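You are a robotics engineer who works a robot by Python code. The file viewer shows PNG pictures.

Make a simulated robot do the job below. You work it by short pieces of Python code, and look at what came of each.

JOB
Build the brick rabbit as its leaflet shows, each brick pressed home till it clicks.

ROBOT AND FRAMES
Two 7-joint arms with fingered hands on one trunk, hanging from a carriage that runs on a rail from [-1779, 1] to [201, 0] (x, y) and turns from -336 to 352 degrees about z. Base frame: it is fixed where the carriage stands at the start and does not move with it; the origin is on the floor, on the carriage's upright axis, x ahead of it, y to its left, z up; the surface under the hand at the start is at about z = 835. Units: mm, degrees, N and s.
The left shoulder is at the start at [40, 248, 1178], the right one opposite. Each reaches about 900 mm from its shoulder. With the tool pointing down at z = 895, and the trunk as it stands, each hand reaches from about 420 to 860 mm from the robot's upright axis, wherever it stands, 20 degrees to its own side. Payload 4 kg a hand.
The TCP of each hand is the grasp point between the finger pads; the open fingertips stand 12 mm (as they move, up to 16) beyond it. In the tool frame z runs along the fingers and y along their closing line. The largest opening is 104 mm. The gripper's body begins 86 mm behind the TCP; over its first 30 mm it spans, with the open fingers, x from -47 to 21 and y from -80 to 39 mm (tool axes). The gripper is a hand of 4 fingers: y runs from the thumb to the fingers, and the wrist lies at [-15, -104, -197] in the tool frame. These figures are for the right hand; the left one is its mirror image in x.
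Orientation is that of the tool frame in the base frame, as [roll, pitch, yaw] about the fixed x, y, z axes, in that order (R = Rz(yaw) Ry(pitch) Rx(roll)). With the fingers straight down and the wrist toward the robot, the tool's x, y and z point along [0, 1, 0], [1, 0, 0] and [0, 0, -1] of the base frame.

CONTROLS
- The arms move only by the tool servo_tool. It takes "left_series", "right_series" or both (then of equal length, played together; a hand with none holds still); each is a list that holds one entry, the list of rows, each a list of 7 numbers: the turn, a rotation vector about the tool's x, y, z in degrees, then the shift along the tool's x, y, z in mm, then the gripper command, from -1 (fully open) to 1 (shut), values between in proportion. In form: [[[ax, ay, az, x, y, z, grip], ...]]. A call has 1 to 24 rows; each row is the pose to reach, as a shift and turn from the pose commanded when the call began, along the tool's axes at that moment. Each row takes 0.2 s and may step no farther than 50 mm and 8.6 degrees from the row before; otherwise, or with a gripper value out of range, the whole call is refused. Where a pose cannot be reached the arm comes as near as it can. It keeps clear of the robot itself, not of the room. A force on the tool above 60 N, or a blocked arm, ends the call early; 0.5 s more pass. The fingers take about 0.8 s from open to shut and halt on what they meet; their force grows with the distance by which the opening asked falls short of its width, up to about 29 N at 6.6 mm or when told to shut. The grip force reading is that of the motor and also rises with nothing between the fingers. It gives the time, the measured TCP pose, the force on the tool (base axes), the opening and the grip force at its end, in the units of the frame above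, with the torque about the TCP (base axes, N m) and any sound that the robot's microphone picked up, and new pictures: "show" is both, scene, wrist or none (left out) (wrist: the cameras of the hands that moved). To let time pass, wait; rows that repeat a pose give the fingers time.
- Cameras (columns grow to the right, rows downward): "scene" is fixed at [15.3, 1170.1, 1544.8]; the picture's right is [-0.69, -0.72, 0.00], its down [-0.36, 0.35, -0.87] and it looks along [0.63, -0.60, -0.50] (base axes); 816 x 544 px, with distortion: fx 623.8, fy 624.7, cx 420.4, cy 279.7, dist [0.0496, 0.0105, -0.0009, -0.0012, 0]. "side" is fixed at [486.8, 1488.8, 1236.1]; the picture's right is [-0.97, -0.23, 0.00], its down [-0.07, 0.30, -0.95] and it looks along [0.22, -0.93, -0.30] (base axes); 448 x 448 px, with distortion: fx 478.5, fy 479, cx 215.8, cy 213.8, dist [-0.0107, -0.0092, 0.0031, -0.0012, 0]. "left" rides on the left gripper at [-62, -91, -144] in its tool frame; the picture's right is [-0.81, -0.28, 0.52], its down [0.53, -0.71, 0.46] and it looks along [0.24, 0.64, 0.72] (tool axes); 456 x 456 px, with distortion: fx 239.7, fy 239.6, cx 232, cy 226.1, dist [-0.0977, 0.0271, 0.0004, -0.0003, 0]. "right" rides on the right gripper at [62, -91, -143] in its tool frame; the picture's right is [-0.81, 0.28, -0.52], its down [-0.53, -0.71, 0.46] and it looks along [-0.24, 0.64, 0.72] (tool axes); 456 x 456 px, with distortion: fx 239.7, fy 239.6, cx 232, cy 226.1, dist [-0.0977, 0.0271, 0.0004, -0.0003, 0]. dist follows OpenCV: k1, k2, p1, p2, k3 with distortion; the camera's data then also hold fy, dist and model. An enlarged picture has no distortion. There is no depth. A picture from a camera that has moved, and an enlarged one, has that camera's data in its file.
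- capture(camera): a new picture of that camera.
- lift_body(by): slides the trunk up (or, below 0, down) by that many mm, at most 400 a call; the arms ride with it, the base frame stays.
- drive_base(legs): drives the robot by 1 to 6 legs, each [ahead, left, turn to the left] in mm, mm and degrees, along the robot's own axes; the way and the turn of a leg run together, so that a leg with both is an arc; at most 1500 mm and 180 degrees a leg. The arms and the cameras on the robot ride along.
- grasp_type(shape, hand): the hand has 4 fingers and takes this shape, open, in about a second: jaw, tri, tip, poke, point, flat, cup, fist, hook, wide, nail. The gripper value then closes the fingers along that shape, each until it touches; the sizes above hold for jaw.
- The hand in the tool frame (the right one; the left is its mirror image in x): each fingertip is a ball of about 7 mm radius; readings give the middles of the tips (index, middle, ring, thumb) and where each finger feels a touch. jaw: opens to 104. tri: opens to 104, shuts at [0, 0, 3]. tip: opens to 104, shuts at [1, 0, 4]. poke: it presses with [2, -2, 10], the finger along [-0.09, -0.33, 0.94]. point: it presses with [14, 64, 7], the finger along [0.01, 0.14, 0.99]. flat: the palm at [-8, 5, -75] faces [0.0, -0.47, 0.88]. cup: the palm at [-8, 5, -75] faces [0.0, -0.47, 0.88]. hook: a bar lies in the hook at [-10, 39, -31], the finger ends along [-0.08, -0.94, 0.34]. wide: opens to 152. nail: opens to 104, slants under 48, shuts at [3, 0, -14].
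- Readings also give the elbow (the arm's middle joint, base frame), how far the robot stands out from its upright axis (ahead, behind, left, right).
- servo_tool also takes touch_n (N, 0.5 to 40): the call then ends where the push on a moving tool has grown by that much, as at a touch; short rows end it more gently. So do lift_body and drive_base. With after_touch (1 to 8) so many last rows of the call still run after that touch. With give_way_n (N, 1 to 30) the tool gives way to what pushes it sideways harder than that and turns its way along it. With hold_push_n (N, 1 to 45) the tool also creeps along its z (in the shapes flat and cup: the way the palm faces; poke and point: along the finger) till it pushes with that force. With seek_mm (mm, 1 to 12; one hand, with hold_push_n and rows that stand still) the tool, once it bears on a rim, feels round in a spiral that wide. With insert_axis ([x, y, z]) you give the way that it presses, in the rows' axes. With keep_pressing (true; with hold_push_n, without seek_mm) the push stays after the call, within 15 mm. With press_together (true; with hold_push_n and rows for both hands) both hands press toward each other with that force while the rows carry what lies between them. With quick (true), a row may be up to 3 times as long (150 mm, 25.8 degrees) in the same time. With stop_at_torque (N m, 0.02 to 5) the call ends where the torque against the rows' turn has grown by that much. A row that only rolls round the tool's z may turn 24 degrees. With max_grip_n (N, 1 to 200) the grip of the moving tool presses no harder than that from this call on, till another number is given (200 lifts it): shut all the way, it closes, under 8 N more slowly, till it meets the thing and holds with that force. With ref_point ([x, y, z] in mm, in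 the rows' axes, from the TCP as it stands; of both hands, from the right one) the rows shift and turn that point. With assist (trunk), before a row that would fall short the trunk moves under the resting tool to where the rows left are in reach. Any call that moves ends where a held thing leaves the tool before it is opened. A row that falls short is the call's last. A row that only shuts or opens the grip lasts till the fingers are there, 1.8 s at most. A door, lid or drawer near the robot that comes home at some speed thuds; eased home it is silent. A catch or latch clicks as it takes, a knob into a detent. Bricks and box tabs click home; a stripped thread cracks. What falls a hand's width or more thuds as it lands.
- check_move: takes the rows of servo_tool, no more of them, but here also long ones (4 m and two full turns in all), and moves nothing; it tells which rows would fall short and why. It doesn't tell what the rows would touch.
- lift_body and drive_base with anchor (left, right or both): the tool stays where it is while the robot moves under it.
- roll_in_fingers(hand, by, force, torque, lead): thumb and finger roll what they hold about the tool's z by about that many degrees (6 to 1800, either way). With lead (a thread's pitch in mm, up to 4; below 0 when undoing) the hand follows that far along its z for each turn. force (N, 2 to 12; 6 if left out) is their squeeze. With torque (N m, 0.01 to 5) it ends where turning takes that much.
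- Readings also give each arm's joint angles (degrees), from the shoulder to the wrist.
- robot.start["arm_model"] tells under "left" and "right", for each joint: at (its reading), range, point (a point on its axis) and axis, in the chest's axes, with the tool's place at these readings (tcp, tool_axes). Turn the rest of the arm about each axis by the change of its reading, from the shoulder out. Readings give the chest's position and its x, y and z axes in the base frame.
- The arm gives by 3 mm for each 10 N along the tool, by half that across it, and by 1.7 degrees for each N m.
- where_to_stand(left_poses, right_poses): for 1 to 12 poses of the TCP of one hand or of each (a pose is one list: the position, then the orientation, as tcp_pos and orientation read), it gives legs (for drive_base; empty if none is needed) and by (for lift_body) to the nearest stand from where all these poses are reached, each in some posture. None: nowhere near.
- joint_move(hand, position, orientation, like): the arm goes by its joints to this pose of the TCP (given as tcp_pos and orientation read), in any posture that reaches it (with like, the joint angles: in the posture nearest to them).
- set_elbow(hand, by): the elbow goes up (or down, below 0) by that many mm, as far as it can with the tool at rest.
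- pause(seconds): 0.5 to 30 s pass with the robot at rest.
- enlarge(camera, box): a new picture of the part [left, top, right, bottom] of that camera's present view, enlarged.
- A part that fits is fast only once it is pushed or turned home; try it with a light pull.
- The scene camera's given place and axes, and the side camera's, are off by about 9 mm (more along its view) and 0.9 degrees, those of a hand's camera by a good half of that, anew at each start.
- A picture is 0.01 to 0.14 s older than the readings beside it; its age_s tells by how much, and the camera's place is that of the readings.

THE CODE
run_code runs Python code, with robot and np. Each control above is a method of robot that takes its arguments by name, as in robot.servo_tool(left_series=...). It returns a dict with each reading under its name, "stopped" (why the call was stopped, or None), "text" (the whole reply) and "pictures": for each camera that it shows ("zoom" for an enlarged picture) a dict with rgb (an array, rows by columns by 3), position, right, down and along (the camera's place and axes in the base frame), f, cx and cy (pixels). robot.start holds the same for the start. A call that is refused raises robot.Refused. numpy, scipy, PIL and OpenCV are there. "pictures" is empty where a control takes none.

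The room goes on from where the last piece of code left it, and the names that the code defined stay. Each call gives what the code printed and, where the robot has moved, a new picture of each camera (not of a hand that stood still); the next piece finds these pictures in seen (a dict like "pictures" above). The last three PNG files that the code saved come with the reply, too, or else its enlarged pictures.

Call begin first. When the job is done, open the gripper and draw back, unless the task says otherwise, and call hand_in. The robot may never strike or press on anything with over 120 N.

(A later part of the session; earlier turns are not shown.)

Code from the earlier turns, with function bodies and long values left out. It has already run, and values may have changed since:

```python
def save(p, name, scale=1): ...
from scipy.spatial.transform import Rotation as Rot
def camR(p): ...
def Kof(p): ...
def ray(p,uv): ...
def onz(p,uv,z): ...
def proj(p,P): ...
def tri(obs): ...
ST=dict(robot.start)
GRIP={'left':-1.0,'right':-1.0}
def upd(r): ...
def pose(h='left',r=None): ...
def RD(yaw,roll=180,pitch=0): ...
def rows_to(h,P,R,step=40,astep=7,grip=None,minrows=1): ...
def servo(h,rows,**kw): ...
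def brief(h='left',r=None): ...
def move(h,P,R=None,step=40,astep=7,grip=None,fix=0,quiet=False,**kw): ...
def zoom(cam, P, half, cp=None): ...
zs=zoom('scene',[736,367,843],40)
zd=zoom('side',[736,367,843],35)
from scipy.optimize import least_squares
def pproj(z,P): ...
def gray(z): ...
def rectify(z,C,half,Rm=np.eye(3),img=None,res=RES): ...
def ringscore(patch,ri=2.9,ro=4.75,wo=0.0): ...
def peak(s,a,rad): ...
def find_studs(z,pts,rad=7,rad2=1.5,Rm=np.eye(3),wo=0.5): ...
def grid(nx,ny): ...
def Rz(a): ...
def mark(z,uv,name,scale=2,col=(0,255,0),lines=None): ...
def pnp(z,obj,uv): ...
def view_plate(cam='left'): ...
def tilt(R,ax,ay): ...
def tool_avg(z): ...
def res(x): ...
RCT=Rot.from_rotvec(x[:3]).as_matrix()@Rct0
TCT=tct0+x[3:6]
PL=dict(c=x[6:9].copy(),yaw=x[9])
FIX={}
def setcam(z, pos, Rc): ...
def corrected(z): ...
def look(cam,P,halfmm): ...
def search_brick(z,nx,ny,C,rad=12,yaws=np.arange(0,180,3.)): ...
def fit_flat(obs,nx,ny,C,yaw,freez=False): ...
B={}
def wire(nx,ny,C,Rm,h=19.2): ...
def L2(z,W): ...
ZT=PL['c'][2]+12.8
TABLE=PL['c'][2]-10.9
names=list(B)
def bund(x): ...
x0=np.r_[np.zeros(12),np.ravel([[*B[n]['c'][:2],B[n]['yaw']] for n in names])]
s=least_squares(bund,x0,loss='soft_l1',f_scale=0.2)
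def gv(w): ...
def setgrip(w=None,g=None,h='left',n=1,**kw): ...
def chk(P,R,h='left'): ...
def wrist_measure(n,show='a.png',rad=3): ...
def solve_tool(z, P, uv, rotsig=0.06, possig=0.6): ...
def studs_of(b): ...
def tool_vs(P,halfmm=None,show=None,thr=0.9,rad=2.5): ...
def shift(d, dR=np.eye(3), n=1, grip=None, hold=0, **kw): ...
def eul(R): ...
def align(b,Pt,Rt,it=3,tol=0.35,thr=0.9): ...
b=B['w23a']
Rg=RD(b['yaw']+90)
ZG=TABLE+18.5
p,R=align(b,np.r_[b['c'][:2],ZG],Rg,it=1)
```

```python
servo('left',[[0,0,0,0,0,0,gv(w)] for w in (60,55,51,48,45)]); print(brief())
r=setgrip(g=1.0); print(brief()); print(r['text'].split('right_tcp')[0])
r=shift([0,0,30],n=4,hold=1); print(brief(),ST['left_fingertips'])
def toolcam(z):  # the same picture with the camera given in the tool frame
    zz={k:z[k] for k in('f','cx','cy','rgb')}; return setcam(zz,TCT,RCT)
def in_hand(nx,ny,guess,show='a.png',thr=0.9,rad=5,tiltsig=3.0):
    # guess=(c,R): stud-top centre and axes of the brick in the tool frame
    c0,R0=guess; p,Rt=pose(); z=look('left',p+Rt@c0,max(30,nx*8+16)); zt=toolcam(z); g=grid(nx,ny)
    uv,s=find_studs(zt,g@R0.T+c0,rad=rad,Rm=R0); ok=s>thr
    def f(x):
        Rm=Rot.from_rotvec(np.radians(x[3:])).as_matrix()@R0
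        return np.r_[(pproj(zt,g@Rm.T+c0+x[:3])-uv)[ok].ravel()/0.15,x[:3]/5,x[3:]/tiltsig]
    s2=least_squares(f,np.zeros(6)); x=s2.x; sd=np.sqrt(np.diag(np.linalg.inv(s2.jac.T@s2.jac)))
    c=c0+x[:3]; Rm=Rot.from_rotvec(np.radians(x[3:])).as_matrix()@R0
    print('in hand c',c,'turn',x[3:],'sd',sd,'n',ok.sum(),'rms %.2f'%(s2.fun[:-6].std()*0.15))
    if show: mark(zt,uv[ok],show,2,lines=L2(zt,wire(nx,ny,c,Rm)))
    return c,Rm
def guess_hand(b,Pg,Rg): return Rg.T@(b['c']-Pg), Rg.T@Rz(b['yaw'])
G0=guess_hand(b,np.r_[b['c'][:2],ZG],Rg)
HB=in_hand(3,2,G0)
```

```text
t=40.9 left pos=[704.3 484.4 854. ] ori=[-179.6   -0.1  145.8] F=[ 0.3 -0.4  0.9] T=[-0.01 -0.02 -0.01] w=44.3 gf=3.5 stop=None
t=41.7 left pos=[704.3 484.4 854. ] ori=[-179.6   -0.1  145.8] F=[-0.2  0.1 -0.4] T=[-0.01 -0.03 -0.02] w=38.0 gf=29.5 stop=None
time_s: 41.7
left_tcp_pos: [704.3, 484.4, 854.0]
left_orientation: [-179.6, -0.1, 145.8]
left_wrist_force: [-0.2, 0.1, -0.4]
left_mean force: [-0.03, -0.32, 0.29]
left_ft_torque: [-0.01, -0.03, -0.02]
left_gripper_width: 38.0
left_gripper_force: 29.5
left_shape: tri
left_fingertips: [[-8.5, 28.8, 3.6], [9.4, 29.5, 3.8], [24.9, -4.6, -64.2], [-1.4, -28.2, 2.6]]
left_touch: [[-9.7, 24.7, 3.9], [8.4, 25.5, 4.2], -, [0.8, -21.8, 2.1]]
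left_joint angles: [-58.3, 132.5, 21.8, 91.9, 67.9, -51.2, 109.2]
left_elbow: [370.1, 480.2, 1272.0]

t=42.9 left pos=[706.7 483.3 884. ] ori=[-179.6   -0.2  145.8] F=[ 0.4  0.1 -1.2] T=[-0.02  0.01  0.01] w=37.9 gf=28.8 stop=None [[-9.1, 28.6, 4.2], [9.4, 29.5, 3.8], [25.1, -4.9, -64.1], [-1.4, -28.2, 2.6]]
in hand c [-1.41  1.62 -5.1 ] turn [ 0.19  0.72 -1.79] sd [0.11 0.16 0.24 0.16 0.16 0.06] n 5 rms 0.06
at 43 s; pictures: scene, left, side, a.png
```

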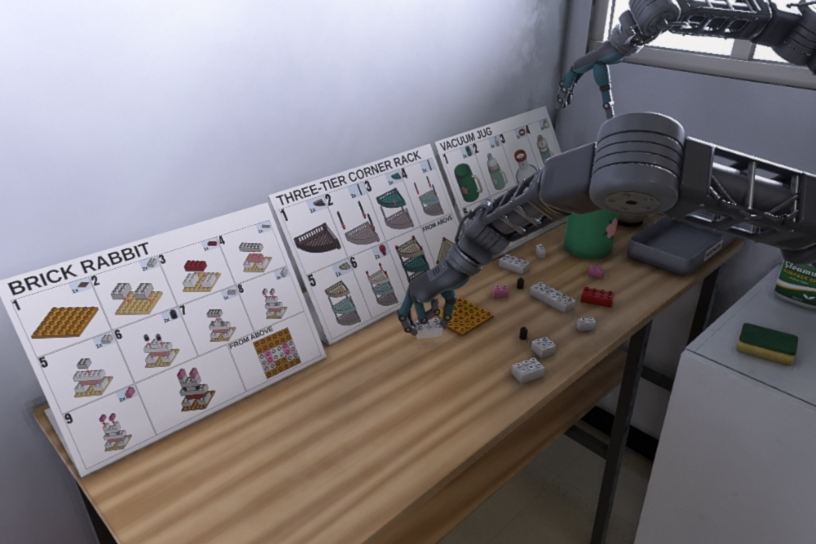

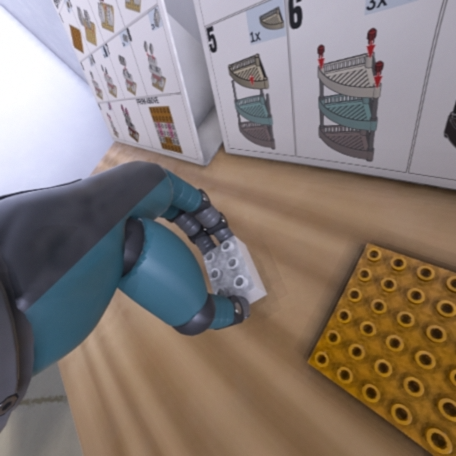

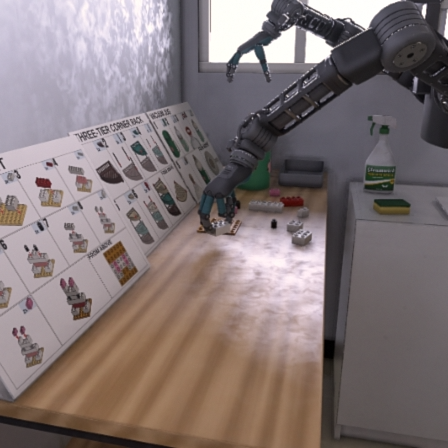

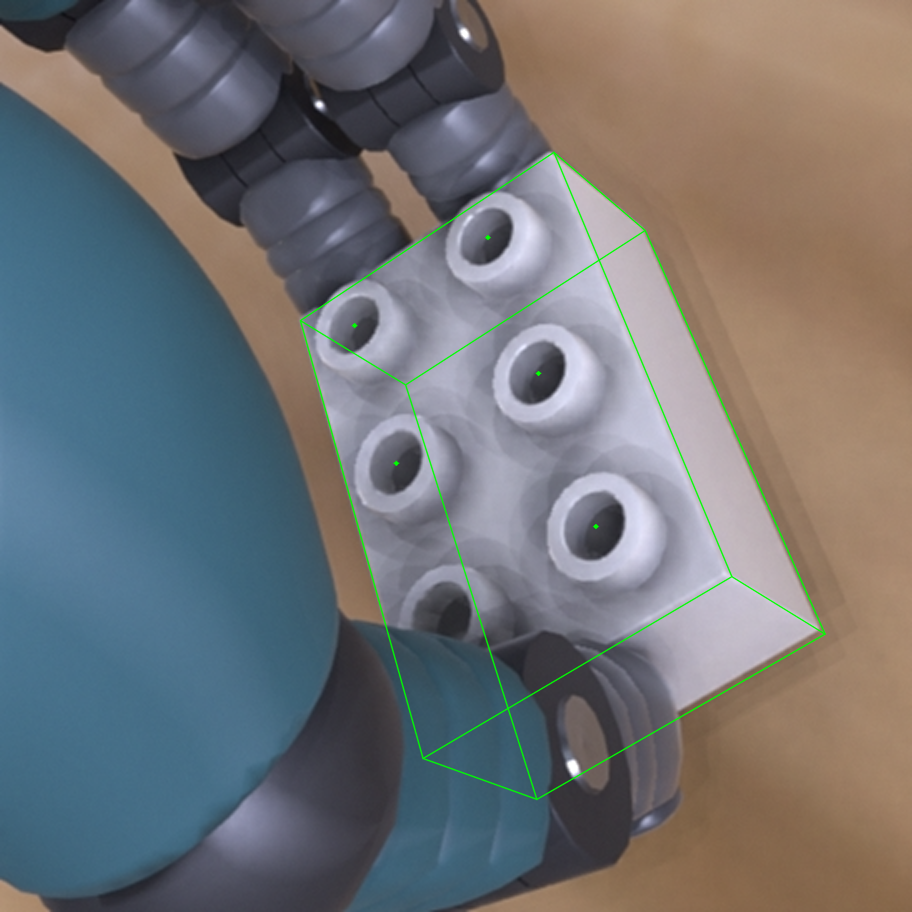

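```python
PLACED=[]   # dicts nx,ny,c,yaw
def plate_b(): return dict(nx=6,ny=6,c=PL['c'],yaw=PL['yaw'])
def slot(row,col,layer):
    return PL['c']+Rz(PL['yaw'])@np.array([(row-2.5)*16,-(col-2.5)*16,19.2*layer])
def tool_for(C,byaw,HB,psi=90,sym=180):
    c,Rm=HB; best=None
    for k in range(int(360/sym)):
        Rt=Rz(byaw+k*sym)@Rm.T; a=Rot.from_matrix(Rt@RD(psi).T).magnitude()
        if best is None or a<best[0]: best=(a,Rt)
    Rt=best[1]; return C-Rt@c,Rt
def landmarks():
    return np.vstack([studs_of(plate_b())]+[studs_of(b) for b in PLACED])
def tool_now(show=None,thr=1.0,C=None,halfmm=70,rad=2.5):
    P=landmarks(); z=look('left',PL['c'] if C is None else C,halfmm)
    uv,s=find_studs(z,P,rad=rad); ok=s>thr
    p,R,e=solve_tool(z,P[ok],uv[ok])
    zz=setcam({k:z[k] for k in('f','cx','cy')},p+R@TCT,R@RCT)
    ok&=np.linalg.norm(pproj(zz,P)-uv,axis=1)<0.8
    p,R,e=solve_tool(z,P[ok],uv[ok])
    if show: mark(z,uv[ok],show,2)
    return p,R,e,ok.sum()
def brick_err(C,Rb,HB,p,R,h=23.7):
    # error of the held brick's bottom middle, and its turn, against the goal
    c,Rm=HB; Rw=R@Rm; bot=p+R@c-h*Rw[:,2]
    return bot-(C-[0,0,h]), np.degrees(Rot.from_matrix(Rw@Rb.T).as_rotvec())
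C=slot(2,0.5,1); Pt,Rt=tool_for(C,PL['yaw'],HB); Rb=Rt@HB[1]; print(C,Pt,eul(Rt))
move('left',pose()[0]+[0,0,15],None,step=15)
move('left',Pt+[0,0,40],Rt,step=20,astep=6)
move('left',Pt+[0,0,12],Rt,step=10)
HB=in_hand(3,2,HB,show=None,rad=2)
p,R,e,k=tool_now('a.png'); print(p,eul(R),e,k,brick_err(C,Rb,HB,p,R))
for d in ([1,0,0],[1,0,0],[-1,0,0],[-1,0,0],[0,1,0],[0,1,0],[0,-1,0],[0,-1,0],[0,0,0],[0,0,-1],[0,0,-1]):
    shift(d,hold=1); p2,R2,e,k=tool_now(); print(d,'->',p2-p,np.degrees(Rot.from_matrix(R2@R.T).as_rotvec()),'read',pose()[0]-p2,k); p,R=p2,R2
```

```text
[723.1  399.74 865.  ] [721.54 401.14 859.87] [179.8    0.71  88.22]
t=43.6 left pos=[707.3 482.4 897.9] ori=[-179.6   -0.1  145.8] F=[-0.5 -0.4  0.1] T=[0.   0.02 0.  ] w=38.2 gf=29.2 stop=None
t=46.0 left pos=[721.  403.5 899.2] ori=[179.8   0.1  88.3] F=[ 0.  -0.3 -0.6] T=[-0.01 -0.01 -0.01] w=37.9 gf=28.8 stop=None
t=47.0 left pos=[721.4 399.7 872.4] ori=[179.8   0.9  88.4] F=[-0.1  1.  -0.4] T=[ 0.01  0.05 -0.01] w=37.9 gf=29.2 stop=None
in hand c [-1.51  1.48 -5.28] turn [ 0.05 -0.22  0.94] sd [0.11 0.16 0.24 0.16 0.16 0.06] n 5 rms 0.05
[721.14 399.14 872.28] [179.83   0.86  88.26] 0.09816970806414124 26 (array([-0.58, -2.22, 12.59]), array([-0.36,  0.08, -0.9 ]))
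[1, 0, 0] -> [0.38 1.03 0.01] [-0.01  0.02  0.04] read [-0.62  0.13 -0.18] 26
[1, 0, 0] -> [ 0.91 -0.73 -0.08] [-0.04 -0.   -0.03] read [-0.23 -0.34 -0.11] 26
[-1, 0, 0] -> [-1.55  0.09 -0.04] [ 0.07  0.01 -0.01] read [-1.68  0.37 -1.36] 26
[-1, 0, 0] -> [-1.58 -0.02 -0.09] [-0.04  0.03  0.02] read [-0.41 -0.11 -1.17] 25
[0, 1, 0] -> [ 0.68  0.8  -0.07] [ 0.02 -0.02  0.  ] read [-0.19 -0.11  0.69] 25
[0, 1, 0] -> [ 0.75  0.7  -0.11] [-0.   -0.03 -0.01] read [ 0.06  0.09 -0.69] 26
[0, -1, 0] -> [-0.13 -0.01  0.87] [0.05 0.04 0.01] read [ 1.39  0.1  -0.36] 26
[0, -1, 0] -> [-0.8  -0.77 -0.08] [-0.05 -0.01 -0.03] read [-0.51  0.48 -0.88] 25
[0, 0, 0] -> [0.09 0.05 0.08] [-0.02 -0.01  0.02] read [-0.5   0.43 -0.86] 25
[0, 0, -1] -> [-0.09  0.13 -1.08] [0.03 0.03 0.  ] read [ 0.29  1.1  -1.28] 25
[0, 0, -1] -> [ 0.57 -0.4  -0.32] [-0.01 -0.03 -0.  ] read [ 0.12  1.3  -1.36] 25
at 53 s; pictures: scene, left, side, a.png
```

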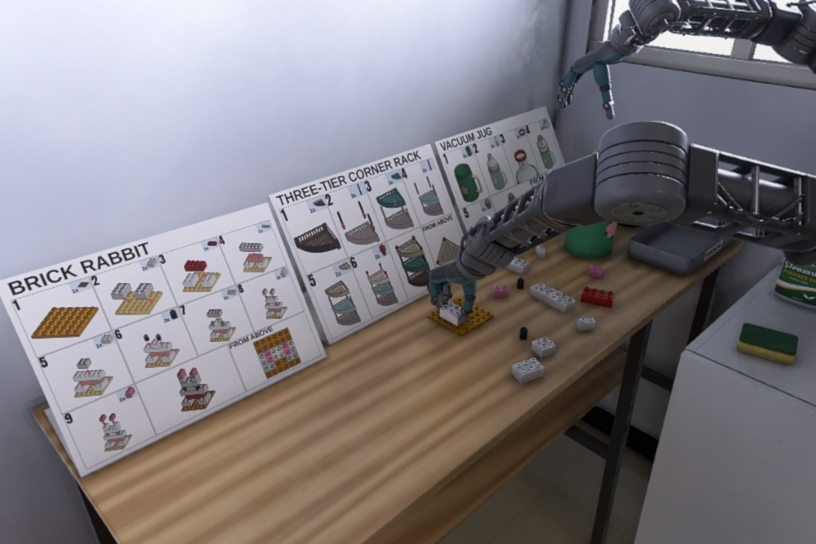

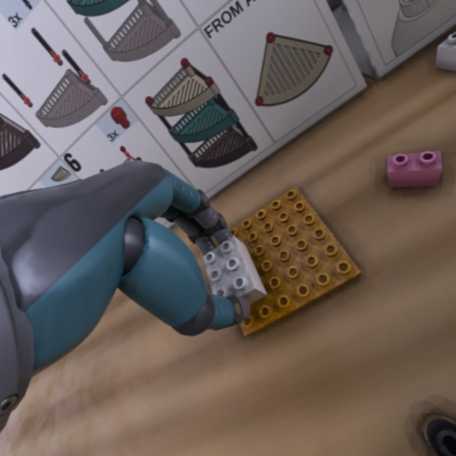

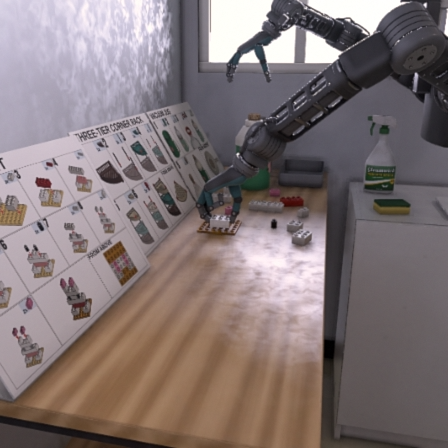

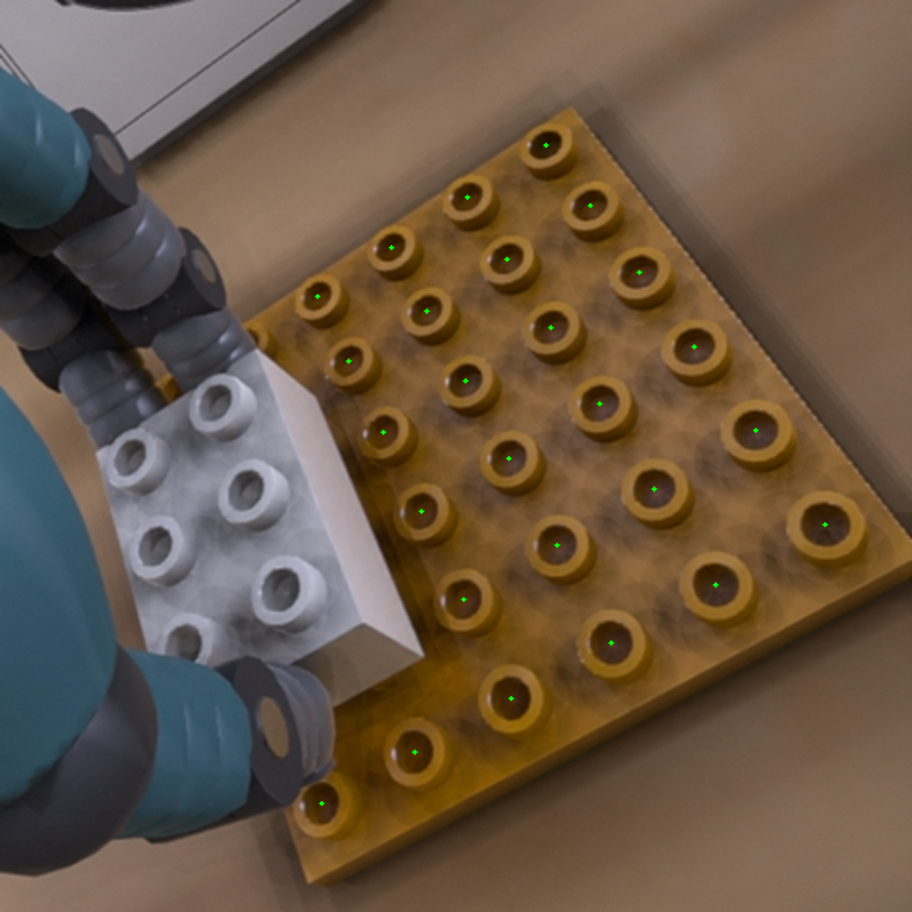

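```python
import io,contextlib
def quiet(f,*a,**k):
    with contextlib.redirect_stdout(io.StringIO()): return f(*a,**k)
CUR={}
def measure(nx,ny,C,Rb,show=None,**kw):
    global HB
    HB=quiet(in_hand,nx,ny,HB,show=show,rad=2.5,**kw)
    p,R,e,k=tool_now(C=CUR.get('lookC'),halfmm=CUR.get('half',70))
    d,a=brick_err(C,Rb,HB,p,R); CUR.update(p=p,R=R)
    print('  brick off',d,'turn',a,'| in hand',HB[0],'n',k,'e %.2f'%e,'F',np.array(ST['left_wrist_force']))
    return d,a
def correct(d,a,C,dz,**kw):
    # turn about the brick's bottom middle and shift
    p,R=CUR['p'],CUR['R']; dR=Rot.from_rotvec(-np.radians(a)).as_matrix()
    bot=C-[0,0,23.7]+d; pn=(C-[0,0,23.7-dz])+dR@(p-bot)
    return shift(pn-p,dR,hold=1,**kw)
def hover(nx,ny,C,Rb,dz,it=6,tol=0.35,atol=0.35,**kw):
    for i in range(it+1):
        d,a=measure(nx,ny,C,Rb,**kw)
        if i==it or (np.abs(d[:2]).max()<tol and abs(d[2]-dz)<0.9 and np.abs(a).max()<atol): break
        assert np.linalg.norm(d[:2])<7 and np.abs(a).max()<8
        r=correct(d,a*(np.abs(a)>0.15),C,dz)
    return d,a
def cross(nx,ny,half=45):
    c=CUR['p']+CUR['R']@HB[0]; Rm=CUR['R']@HB[1]
    for cam,nm,s in(('side','a.png',2),('scene','b.png',1.3)):
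        z=look(cam,c-[0,0,12],half); mark(z,[],nm,s,lines=L2(z,wire(nx,ny,c,Rm)))
d,a=hover(3,2,C,Rb,6.5); cross(3,2)
```

```text
brick off [-1.46 -1.1  11.68] turn [-0.54 -0.07  0.18] | in hand [-1.17  1.27 -5.3 ] n 25 e 0.09 F [0.2 0.3 0.3]
  brick off [-1.02  0.5   5.92] turn [-0.46  0.39 -2.21] | in hand [-0.65  0.77 -5.63] n 25 e 0.08 F [-0.6 -0.3 -0.1]
  brick off [ 1.08 -0.06  7.29] turn [ 0.07 -0.19  0.18] | in hand [-0.65  0.77 -5.62] n 25 e 0.09 F [-0.7 -0.1  0.1]
  brick off [ 0.11 -0.67  5.87] turn [ 0.19 -0.21  0.15] | in hand [-0.66  0.9  -5.45] n 25 e 0.09 F [ 1.1 -0.2  0.9]
  brick off [-0.84 -0.07  5.79] turn [-0.07  0.14  0.43] | in hand [-0.76  0.85 -5.52] n 25 e 0.09 F [0.3 0.3 0. ]
  brick off [ 0.69 -0.43  7.  ] turn [-0.26  0.15 -0.15] | in hand [-0.83  0.8  -5.62] n 25 e 0.08 F [-0.1  0.7 -0.2]
  brick off [0.11 0.97 6.74] turn [ 0.11 -0.31 -0.11] | in hand [-0.74  0.88 -5.44] n 25 e 0.08 F [ 0.9  0.1 -0.4]
at 56 s; pictures: scene, left, side, a.png, b.png
```

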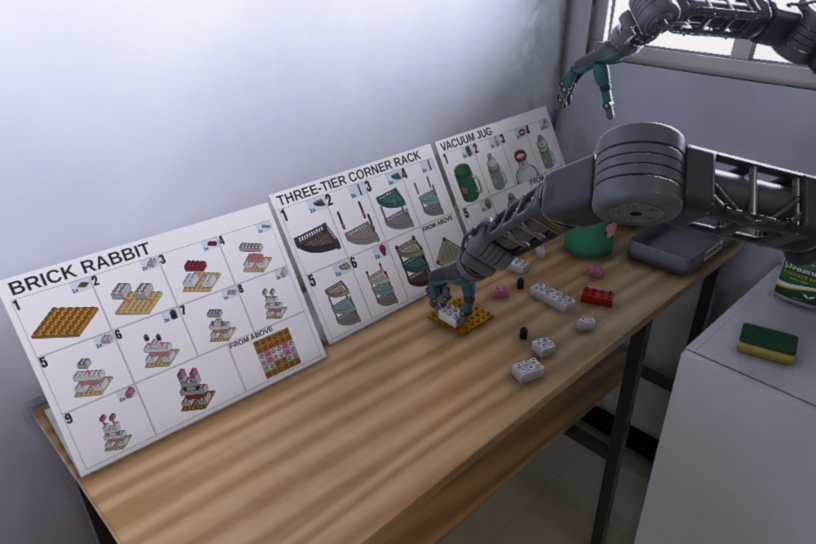

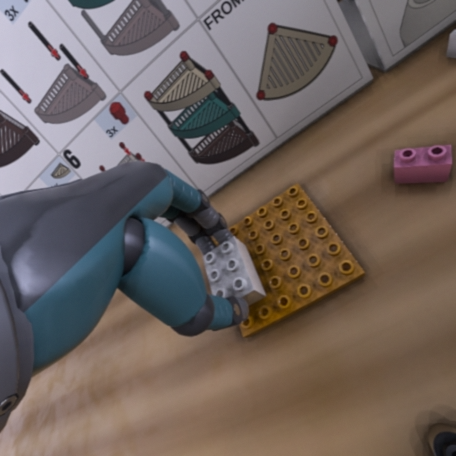

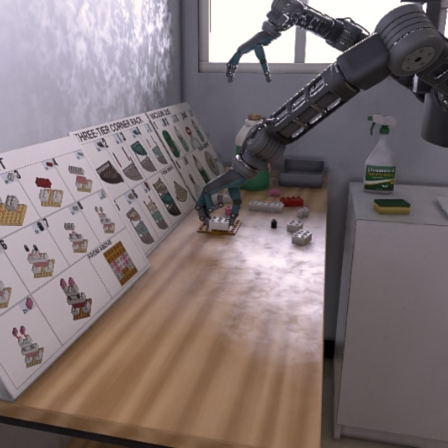

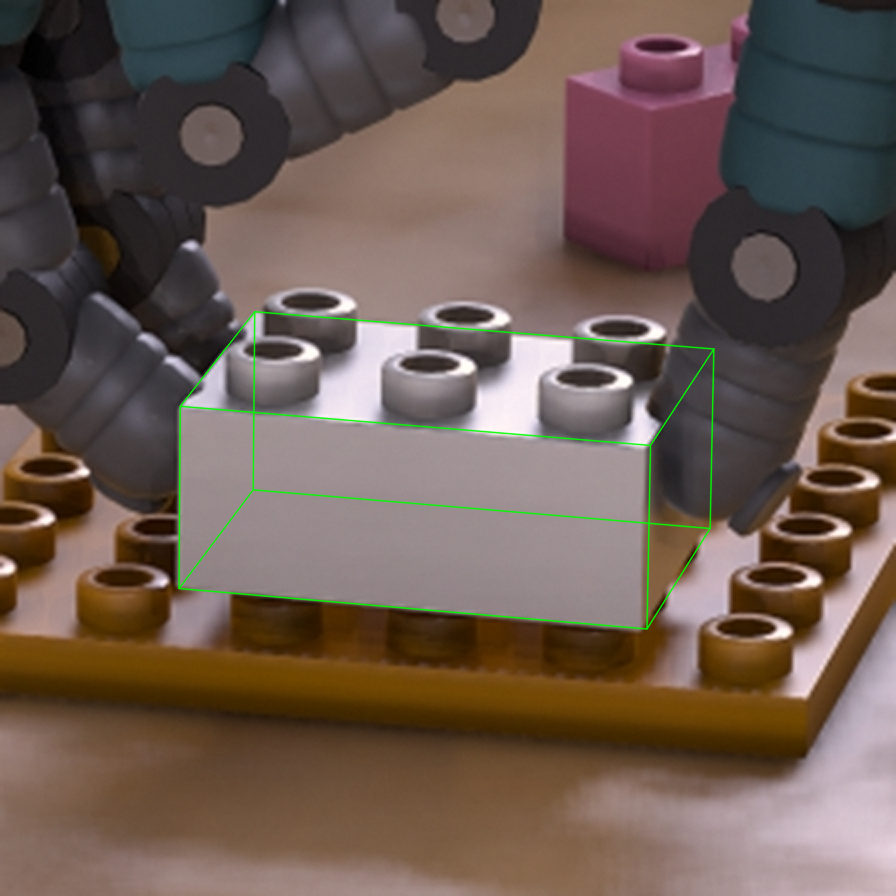

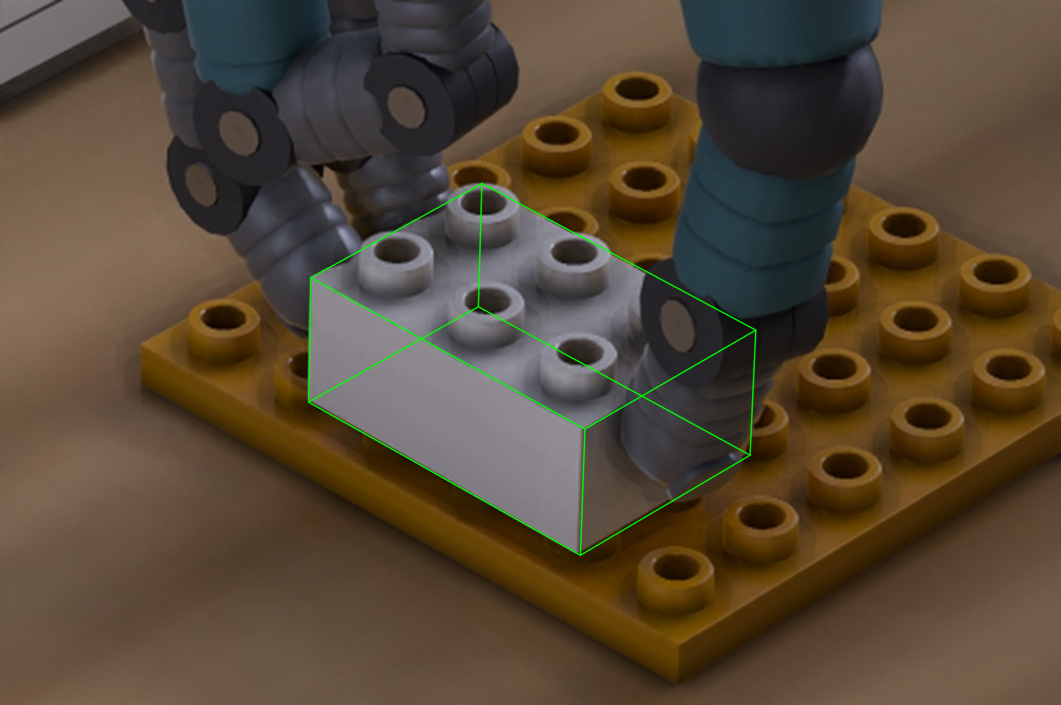

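```python
def extra(r):
    return [l for l in r['text'].split('\n') if not any(l.startswith(k) for k in('left_','right_','time_s','trunk','robot x','stands','chest','left joints','right joints'))]
r=shift([0,-0.5,0],hold=1); d,a=measure(3,2,C,Rb)
r=shift([-d[0]*.5,-d[1]*.5,-d[2]-1],n=6,touch_n=6); print(brief(),extra(r))
d,a=measure(3,2,C,Rb); cross(3,2)
```

```text
brick off [-0.78  0.05  6.71] turn [ 0.19 -0.1  -0.05] | in hand [-0.86  0.75 -5.65] n 25 e 0.08 F [ 0.7  0.4 -0.4]
t=58.5 left pos=[721.9 401.  863. ] ori=[179.8  -0.1  89.2] F=[0.1 1.  2.1] T=[ 0.    0.08 -0.02] w=37.4 gf=29.1 stop=stopped in row 6 (left hand): the force on the tool changed by as much as was asked; the commanded pose now lies on the row's line, as far along as the tool got ['stops so far: 1', "stopped in row 6 (left hand): the force on the tool changed by as much as was asked; the commanded pose now lies on the row's line, as far along as the tool got"]
  brick off [-0.38 -0.04  3.65] turn [ 0.1  -0.11  0.18] | in hand [-1.46  0.84 -5.51] n 25 e 0.08 F [0.1 1.  2.1]
at 58 s; pictures: scene, left, side, a.png, b.png
```

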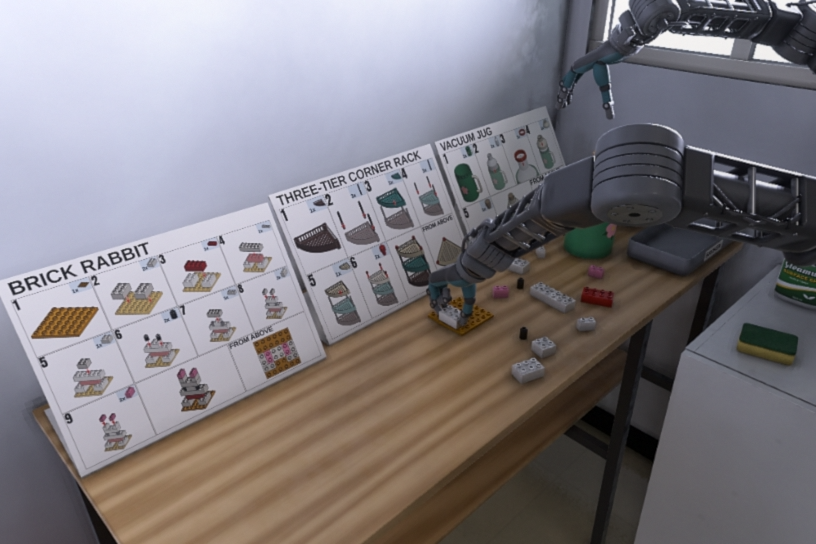

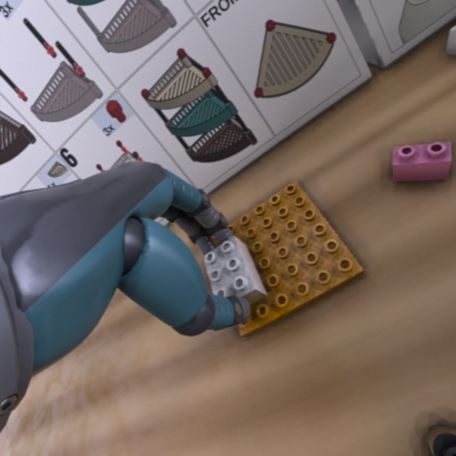

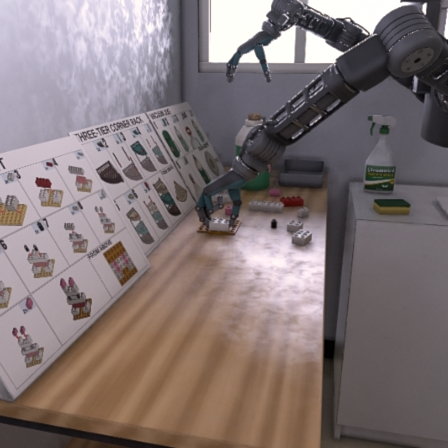

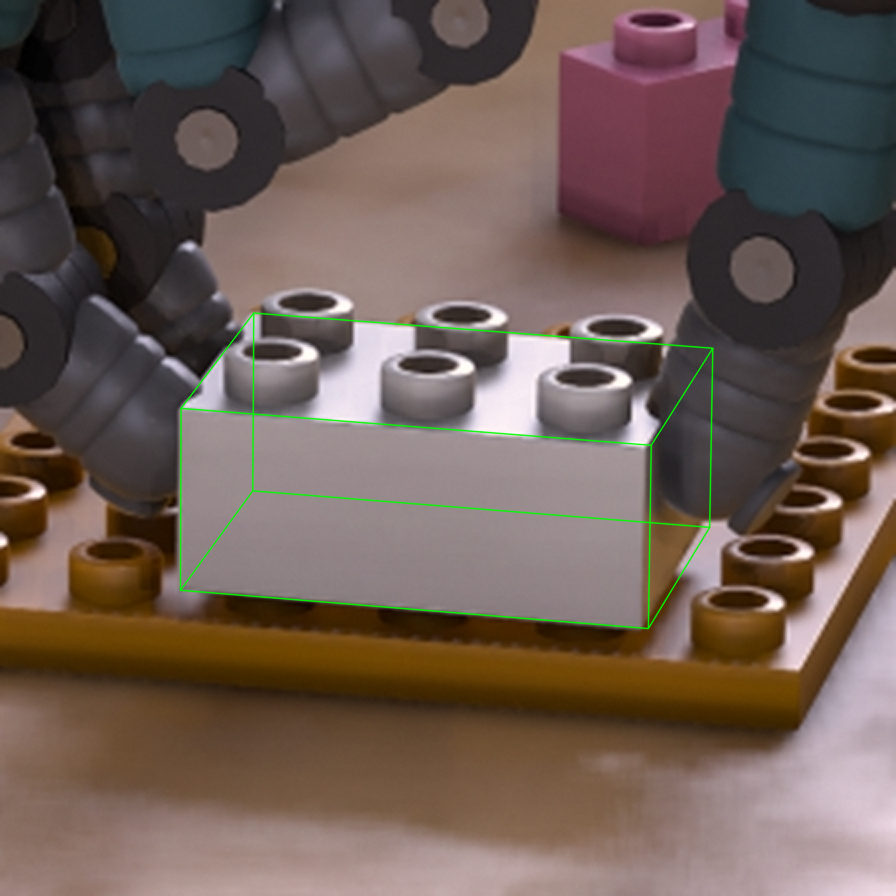

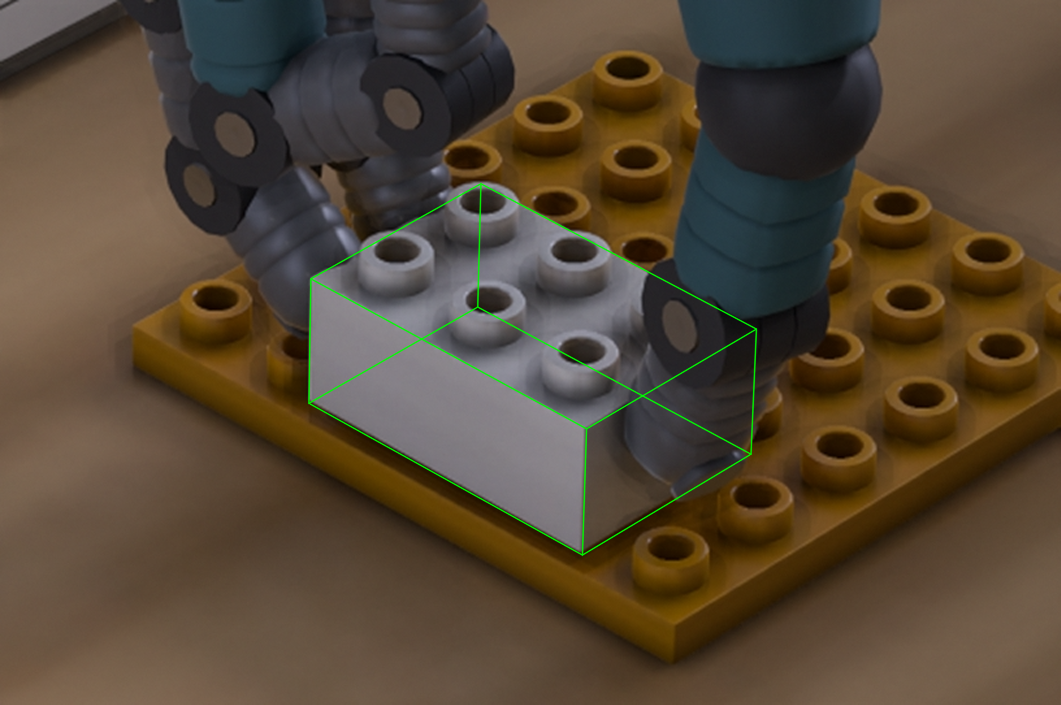

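```python
def push(F,n=6,**kw):
    r=servo('left',[[0,0,0,0,0,0,GRIP['left']]]*n,hold_push_n=F,**kw); print(brief(),extra(r)); return r
r=push(12); d,a=measure(3,2,C,Rb)
if d[2]>0.5 and 'click' not in r['text']:
    r=push(22); d,a=measure(3,2,C,Rb)
print(r['text']); cross(3,2)
```

```text
t=59.9 left pos=[723.6 399.9 861. ] ori=[179.5   0.   89.2] F=[-2.7  0.8 10.9] T=[-0.01  0.12 -0.04] w=37.7 gf=29.2 stop=None ['stops so far: 1']
  brick off [-0.51 -0.08  3.34] turn [ 0.13 -0.05  0.28] | in hand [-1.49  0.01 -6.34] n 25 e 0.08 F [-2.7  0.8 10.9]
t=61.4 left pos=[725.1 401.5 857.3] ori=[179.4   0.   89.1] F=[-6.1  0.7 21.2] T=[0.   0.18 0.01] w=37.9 gf=28.8 stop=None ['heard: click', 'stops so far: 1']
  brick off [-0.51 -0.15  0.67] turn [0.28 0.26 0.23] | in hand [-1.52 -0.91 -7.5 ] n 25 e 0.09 F [-6.1  0.7 21.2]
time_s: 61.4
left_tcp_pos: [725.1, 401.5, 857.3]
left_orientation: [179.4, 0.0, 89.1]
left_wrist_force: [-6.1, 0.7, 21.2]
left_mean force: [-5.13, 0.86, 18.42]
left_ft_torque: [0.0, 0.18, 0.01]
left_gripper_width: 37.9
left_gripper_force: 28.8
left_shape: tri
left_fingertips: [[-7.8, 26.3, 2.7], [9.5, 27.5, 3.4], [24.9, -4.7, -66.1], [0.5, -29.1, 3.0]]
left_touch: [[-8.2, 22.5, 3.1], [10.3, 23.0, 3.6], -, [-0.2, -25.3, 3.0]]
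left_joint angles: [-56.6, 128.5, 21.4, 94.9, 69.1, -19.1, 59.2]
left_elbow: [350.5, 498.0, 1273.0]
right_tcp_pos: [721.1, 12.3, 1190.4]
right_orientation: [-179.8, 0.2, 90.0]
right_wrist_force: [-1.1, -0.2, -0.2]
right_mean force: [-0.15, 0.06, 0.21]
right_ft_torque: [-0.01, 0.02, 0.03]
right_gripper_width: 103.9
right_gripper_force: 0.1
right_shape: jaw
right_fingertips: [[5.3, 57.8, 3.3], [-10.9, 58.3, 3.7], [-27.1, 59.3, -0.1], [-0.3, -59.1, 2.5]]
right_joint angles: [117.9, 15.5, -94.6, 79.9, -97.4, 81.9, -114.9]
right_elbow: [447.0, -304.5, 1325.7]
left joints allow a turn about the tool's z of: [0.0, -70.0]
trunk travel left (down, up): [-302.0, 461.0]
robot x, y, heading: [118.5, 0.1, 0.1]
stands out: [677.0, 94.0, 575.0, 374.0]
chest position: [122.3, 1.3, 1179.4]
chest axes: [[1.0, 0.0014, 0.0005], [-0.0014, 1.0, 0.001], [-0.0005, -0.001, 1.0]]
heard: click
stops so far: 1
at 61 s; pictures: scene, left, side, a.png, b.png
```

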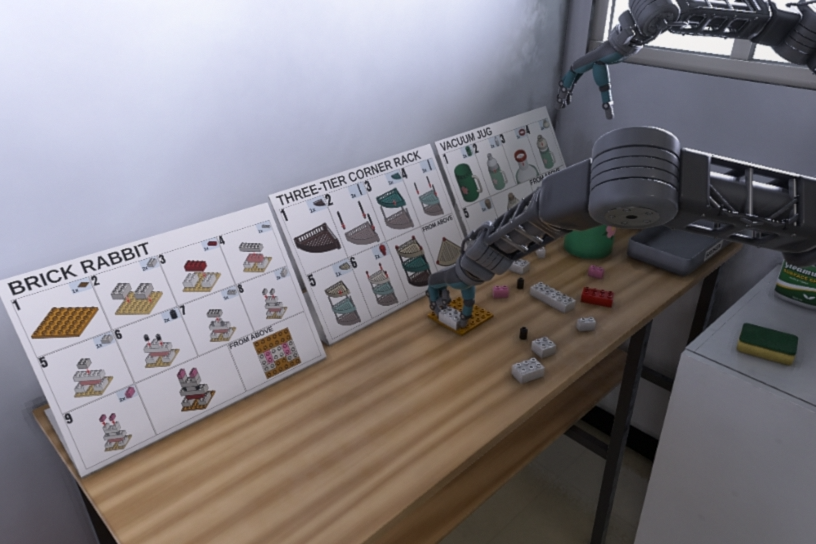

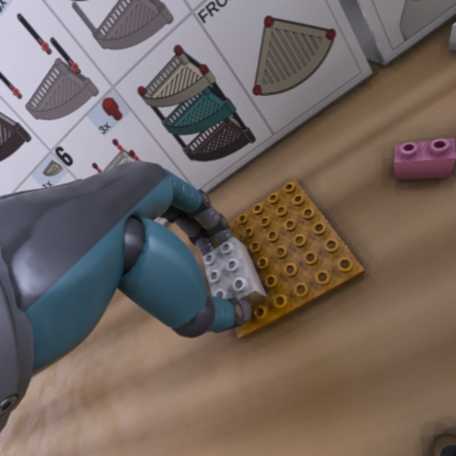

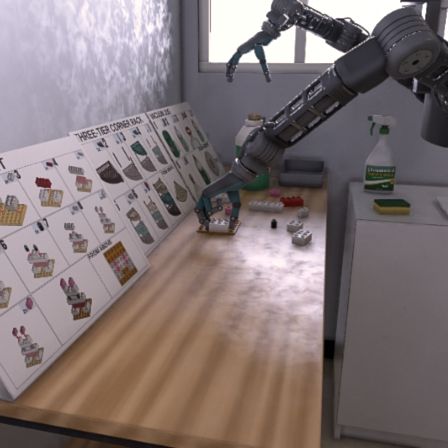

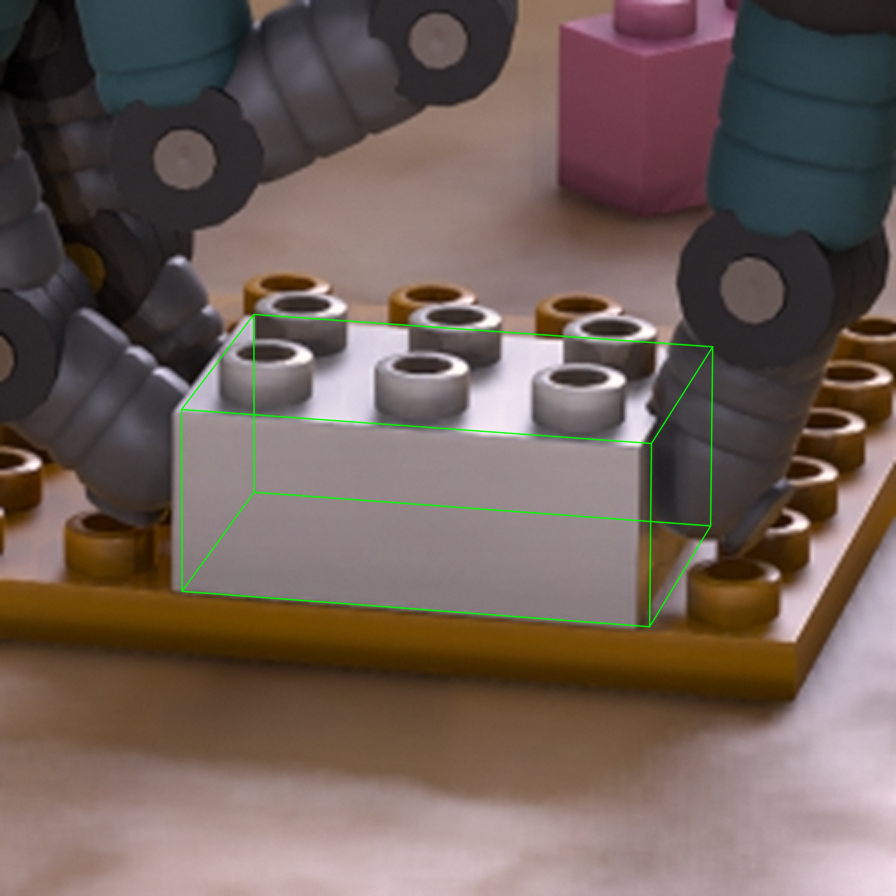

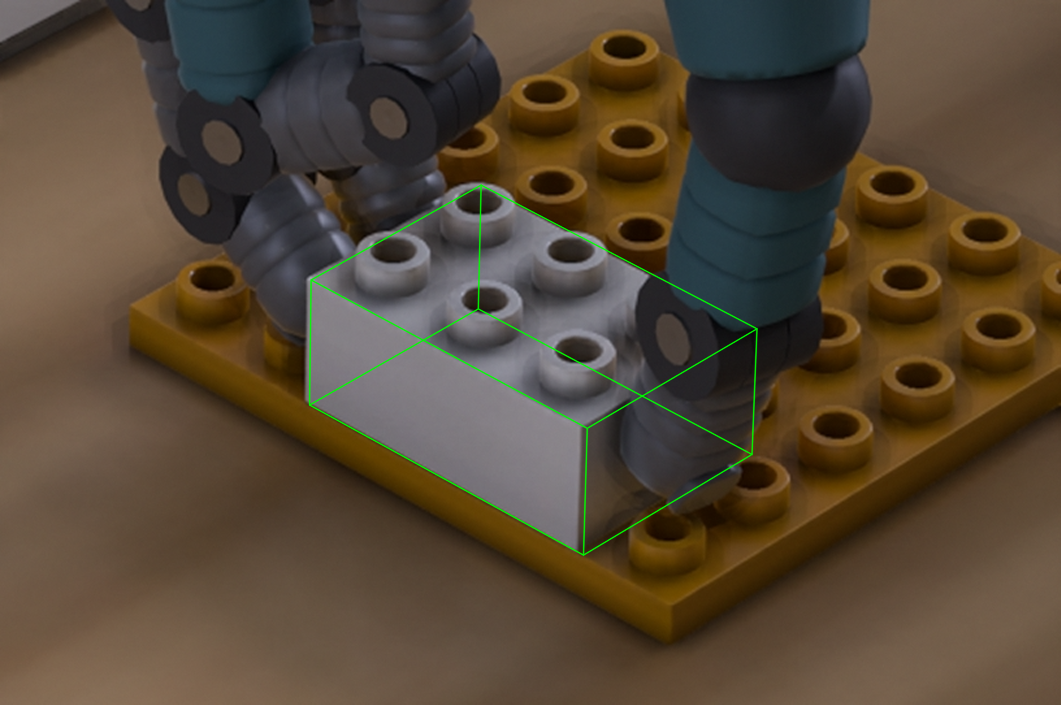

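```python
def unload(target=2.0,it=4):
    for i in range(it):
        F=np.array(ST.get('left_mean force',ST['left_wrist_force'])) if i else np.array(ST['left_wrist_force'])
        if F[2]<target+2 and np.abs(F[:2]).max()<2.5: break
        r=shift([F[0]*0.12,F[1]*0.12,max(0,(F[2]-target))*0.28],n=2,hold=2); print('  unload',np.array(ST['left_mean force']),extra(r)[:-1])
unload()
w0=ST['left_gripper_width']
r=servo('left',[[0,0,0,0,0,0,gv(w)] for w in (44,48,52,56,58,58)]); print(brief(),extra(r))
r=shift([0,0,45],n=5); print(brief(),extra(r))
PLACED.append(dict(name='w23a',nx=3,ny=2,row=2,col=0.5,layer=1,dyaw=0))
def refresh():
    for b in PLACED: b['c']=slot(b['row'],b['col'],b['layer']); b['yaw']=PL['yaw']+b['dyaw']
refresh()
def replate(cams=('scene','side'),rad=3,verbose=True):
    P=landmarks(); obs=[]; top=max([0]+[b['layer'] for b in PLACED])*19.2
    for cam in cams:
        z=look(cam,PL['c']+[0,0,top/2],max(62,top/2+45)); uv,s=find_studs(z,P,rad=rad); obs.append([z,uv,s>(1.05 if cam=='scene' else 0.9)])
    def f(x,full=False):
        Q=(P-PL['c'])@Rz(x[2]).T+PL['c']+[x[0],x[1],0]
        o=[(pproj(z,Q)-uv)*np.linalg.norm(z['position']-PL['c'])/z['f'] for z,uv,ok in obs]
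        return o if full else np.concatenate([e[ob[2]].ravel() for e,ob in zip(o,obs)])
    s=least_squares(f,np.zeros(3),loss='soft_l1',f_scale=0.05); x=s.x; E=f(x,True)
    PL['c']=PL['c']+[x[0],x[1],0]; PL['yaw']+=x[2]; refresh()
    print('plate moved',x,'now',PL['c'],'%.2f'%PL['yaw'],'n',[int(o[2].sum()) for o in obs],'med %.3f'%np.median(np.abs(s.fun)))
    k=36
    for b in PLACED:
        m=b['nx']*b['ny']
        t=[(np.median(e[k:k+m][o[2][k:k+m]],0) if o[2][k:k+m].any() else None) for e,o in zip(E,obs)]
        if verbose and any(q is not None for q in t): print('   ',b['name'],'image residual mm (right, down)',t)
        k+=m
    return obs
obs=replate()
for (z,uv,ok),nm,s in zip(obs,('a.png','b.png'),(1.3,2)): mark(z,uv[ok],nm,s)
```

```text
unload [-0.61  1.78 11.25] []
  unload [0.01 1.03 5.79] []
  unload [1.09 0.53 3.64] []
t=65.9 left pos=[722.1 401.  857.2] ori=[179.7  -0.1  89.3] F=[ 0.2 -0.4  0.4] T=[-0.02 -0.01  0.01] w=57.3 gf=0.1 stop=None ['stops so far: 1']
t=67.5 left pos=[722.7 401.3 902.7] ori=[179.5  -0.1  89.3] F=[-0.1  0.   0. ] T=[ 0.02 -0.01 -0.04] w=57.5 gf=0.0 stop=None ['stops so far: 1']
plate moved [-0.49 -0.59  0.38] now [730.62 367.15 845.8 ] 0.39 n [27, 24] med 0.053
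    w23a image residual mm (right, down) [array([0.01, 0.13]), array([ 0.01, -0.04])]
at 67 s; pictures: scene, left, side, a.png, b.png
```

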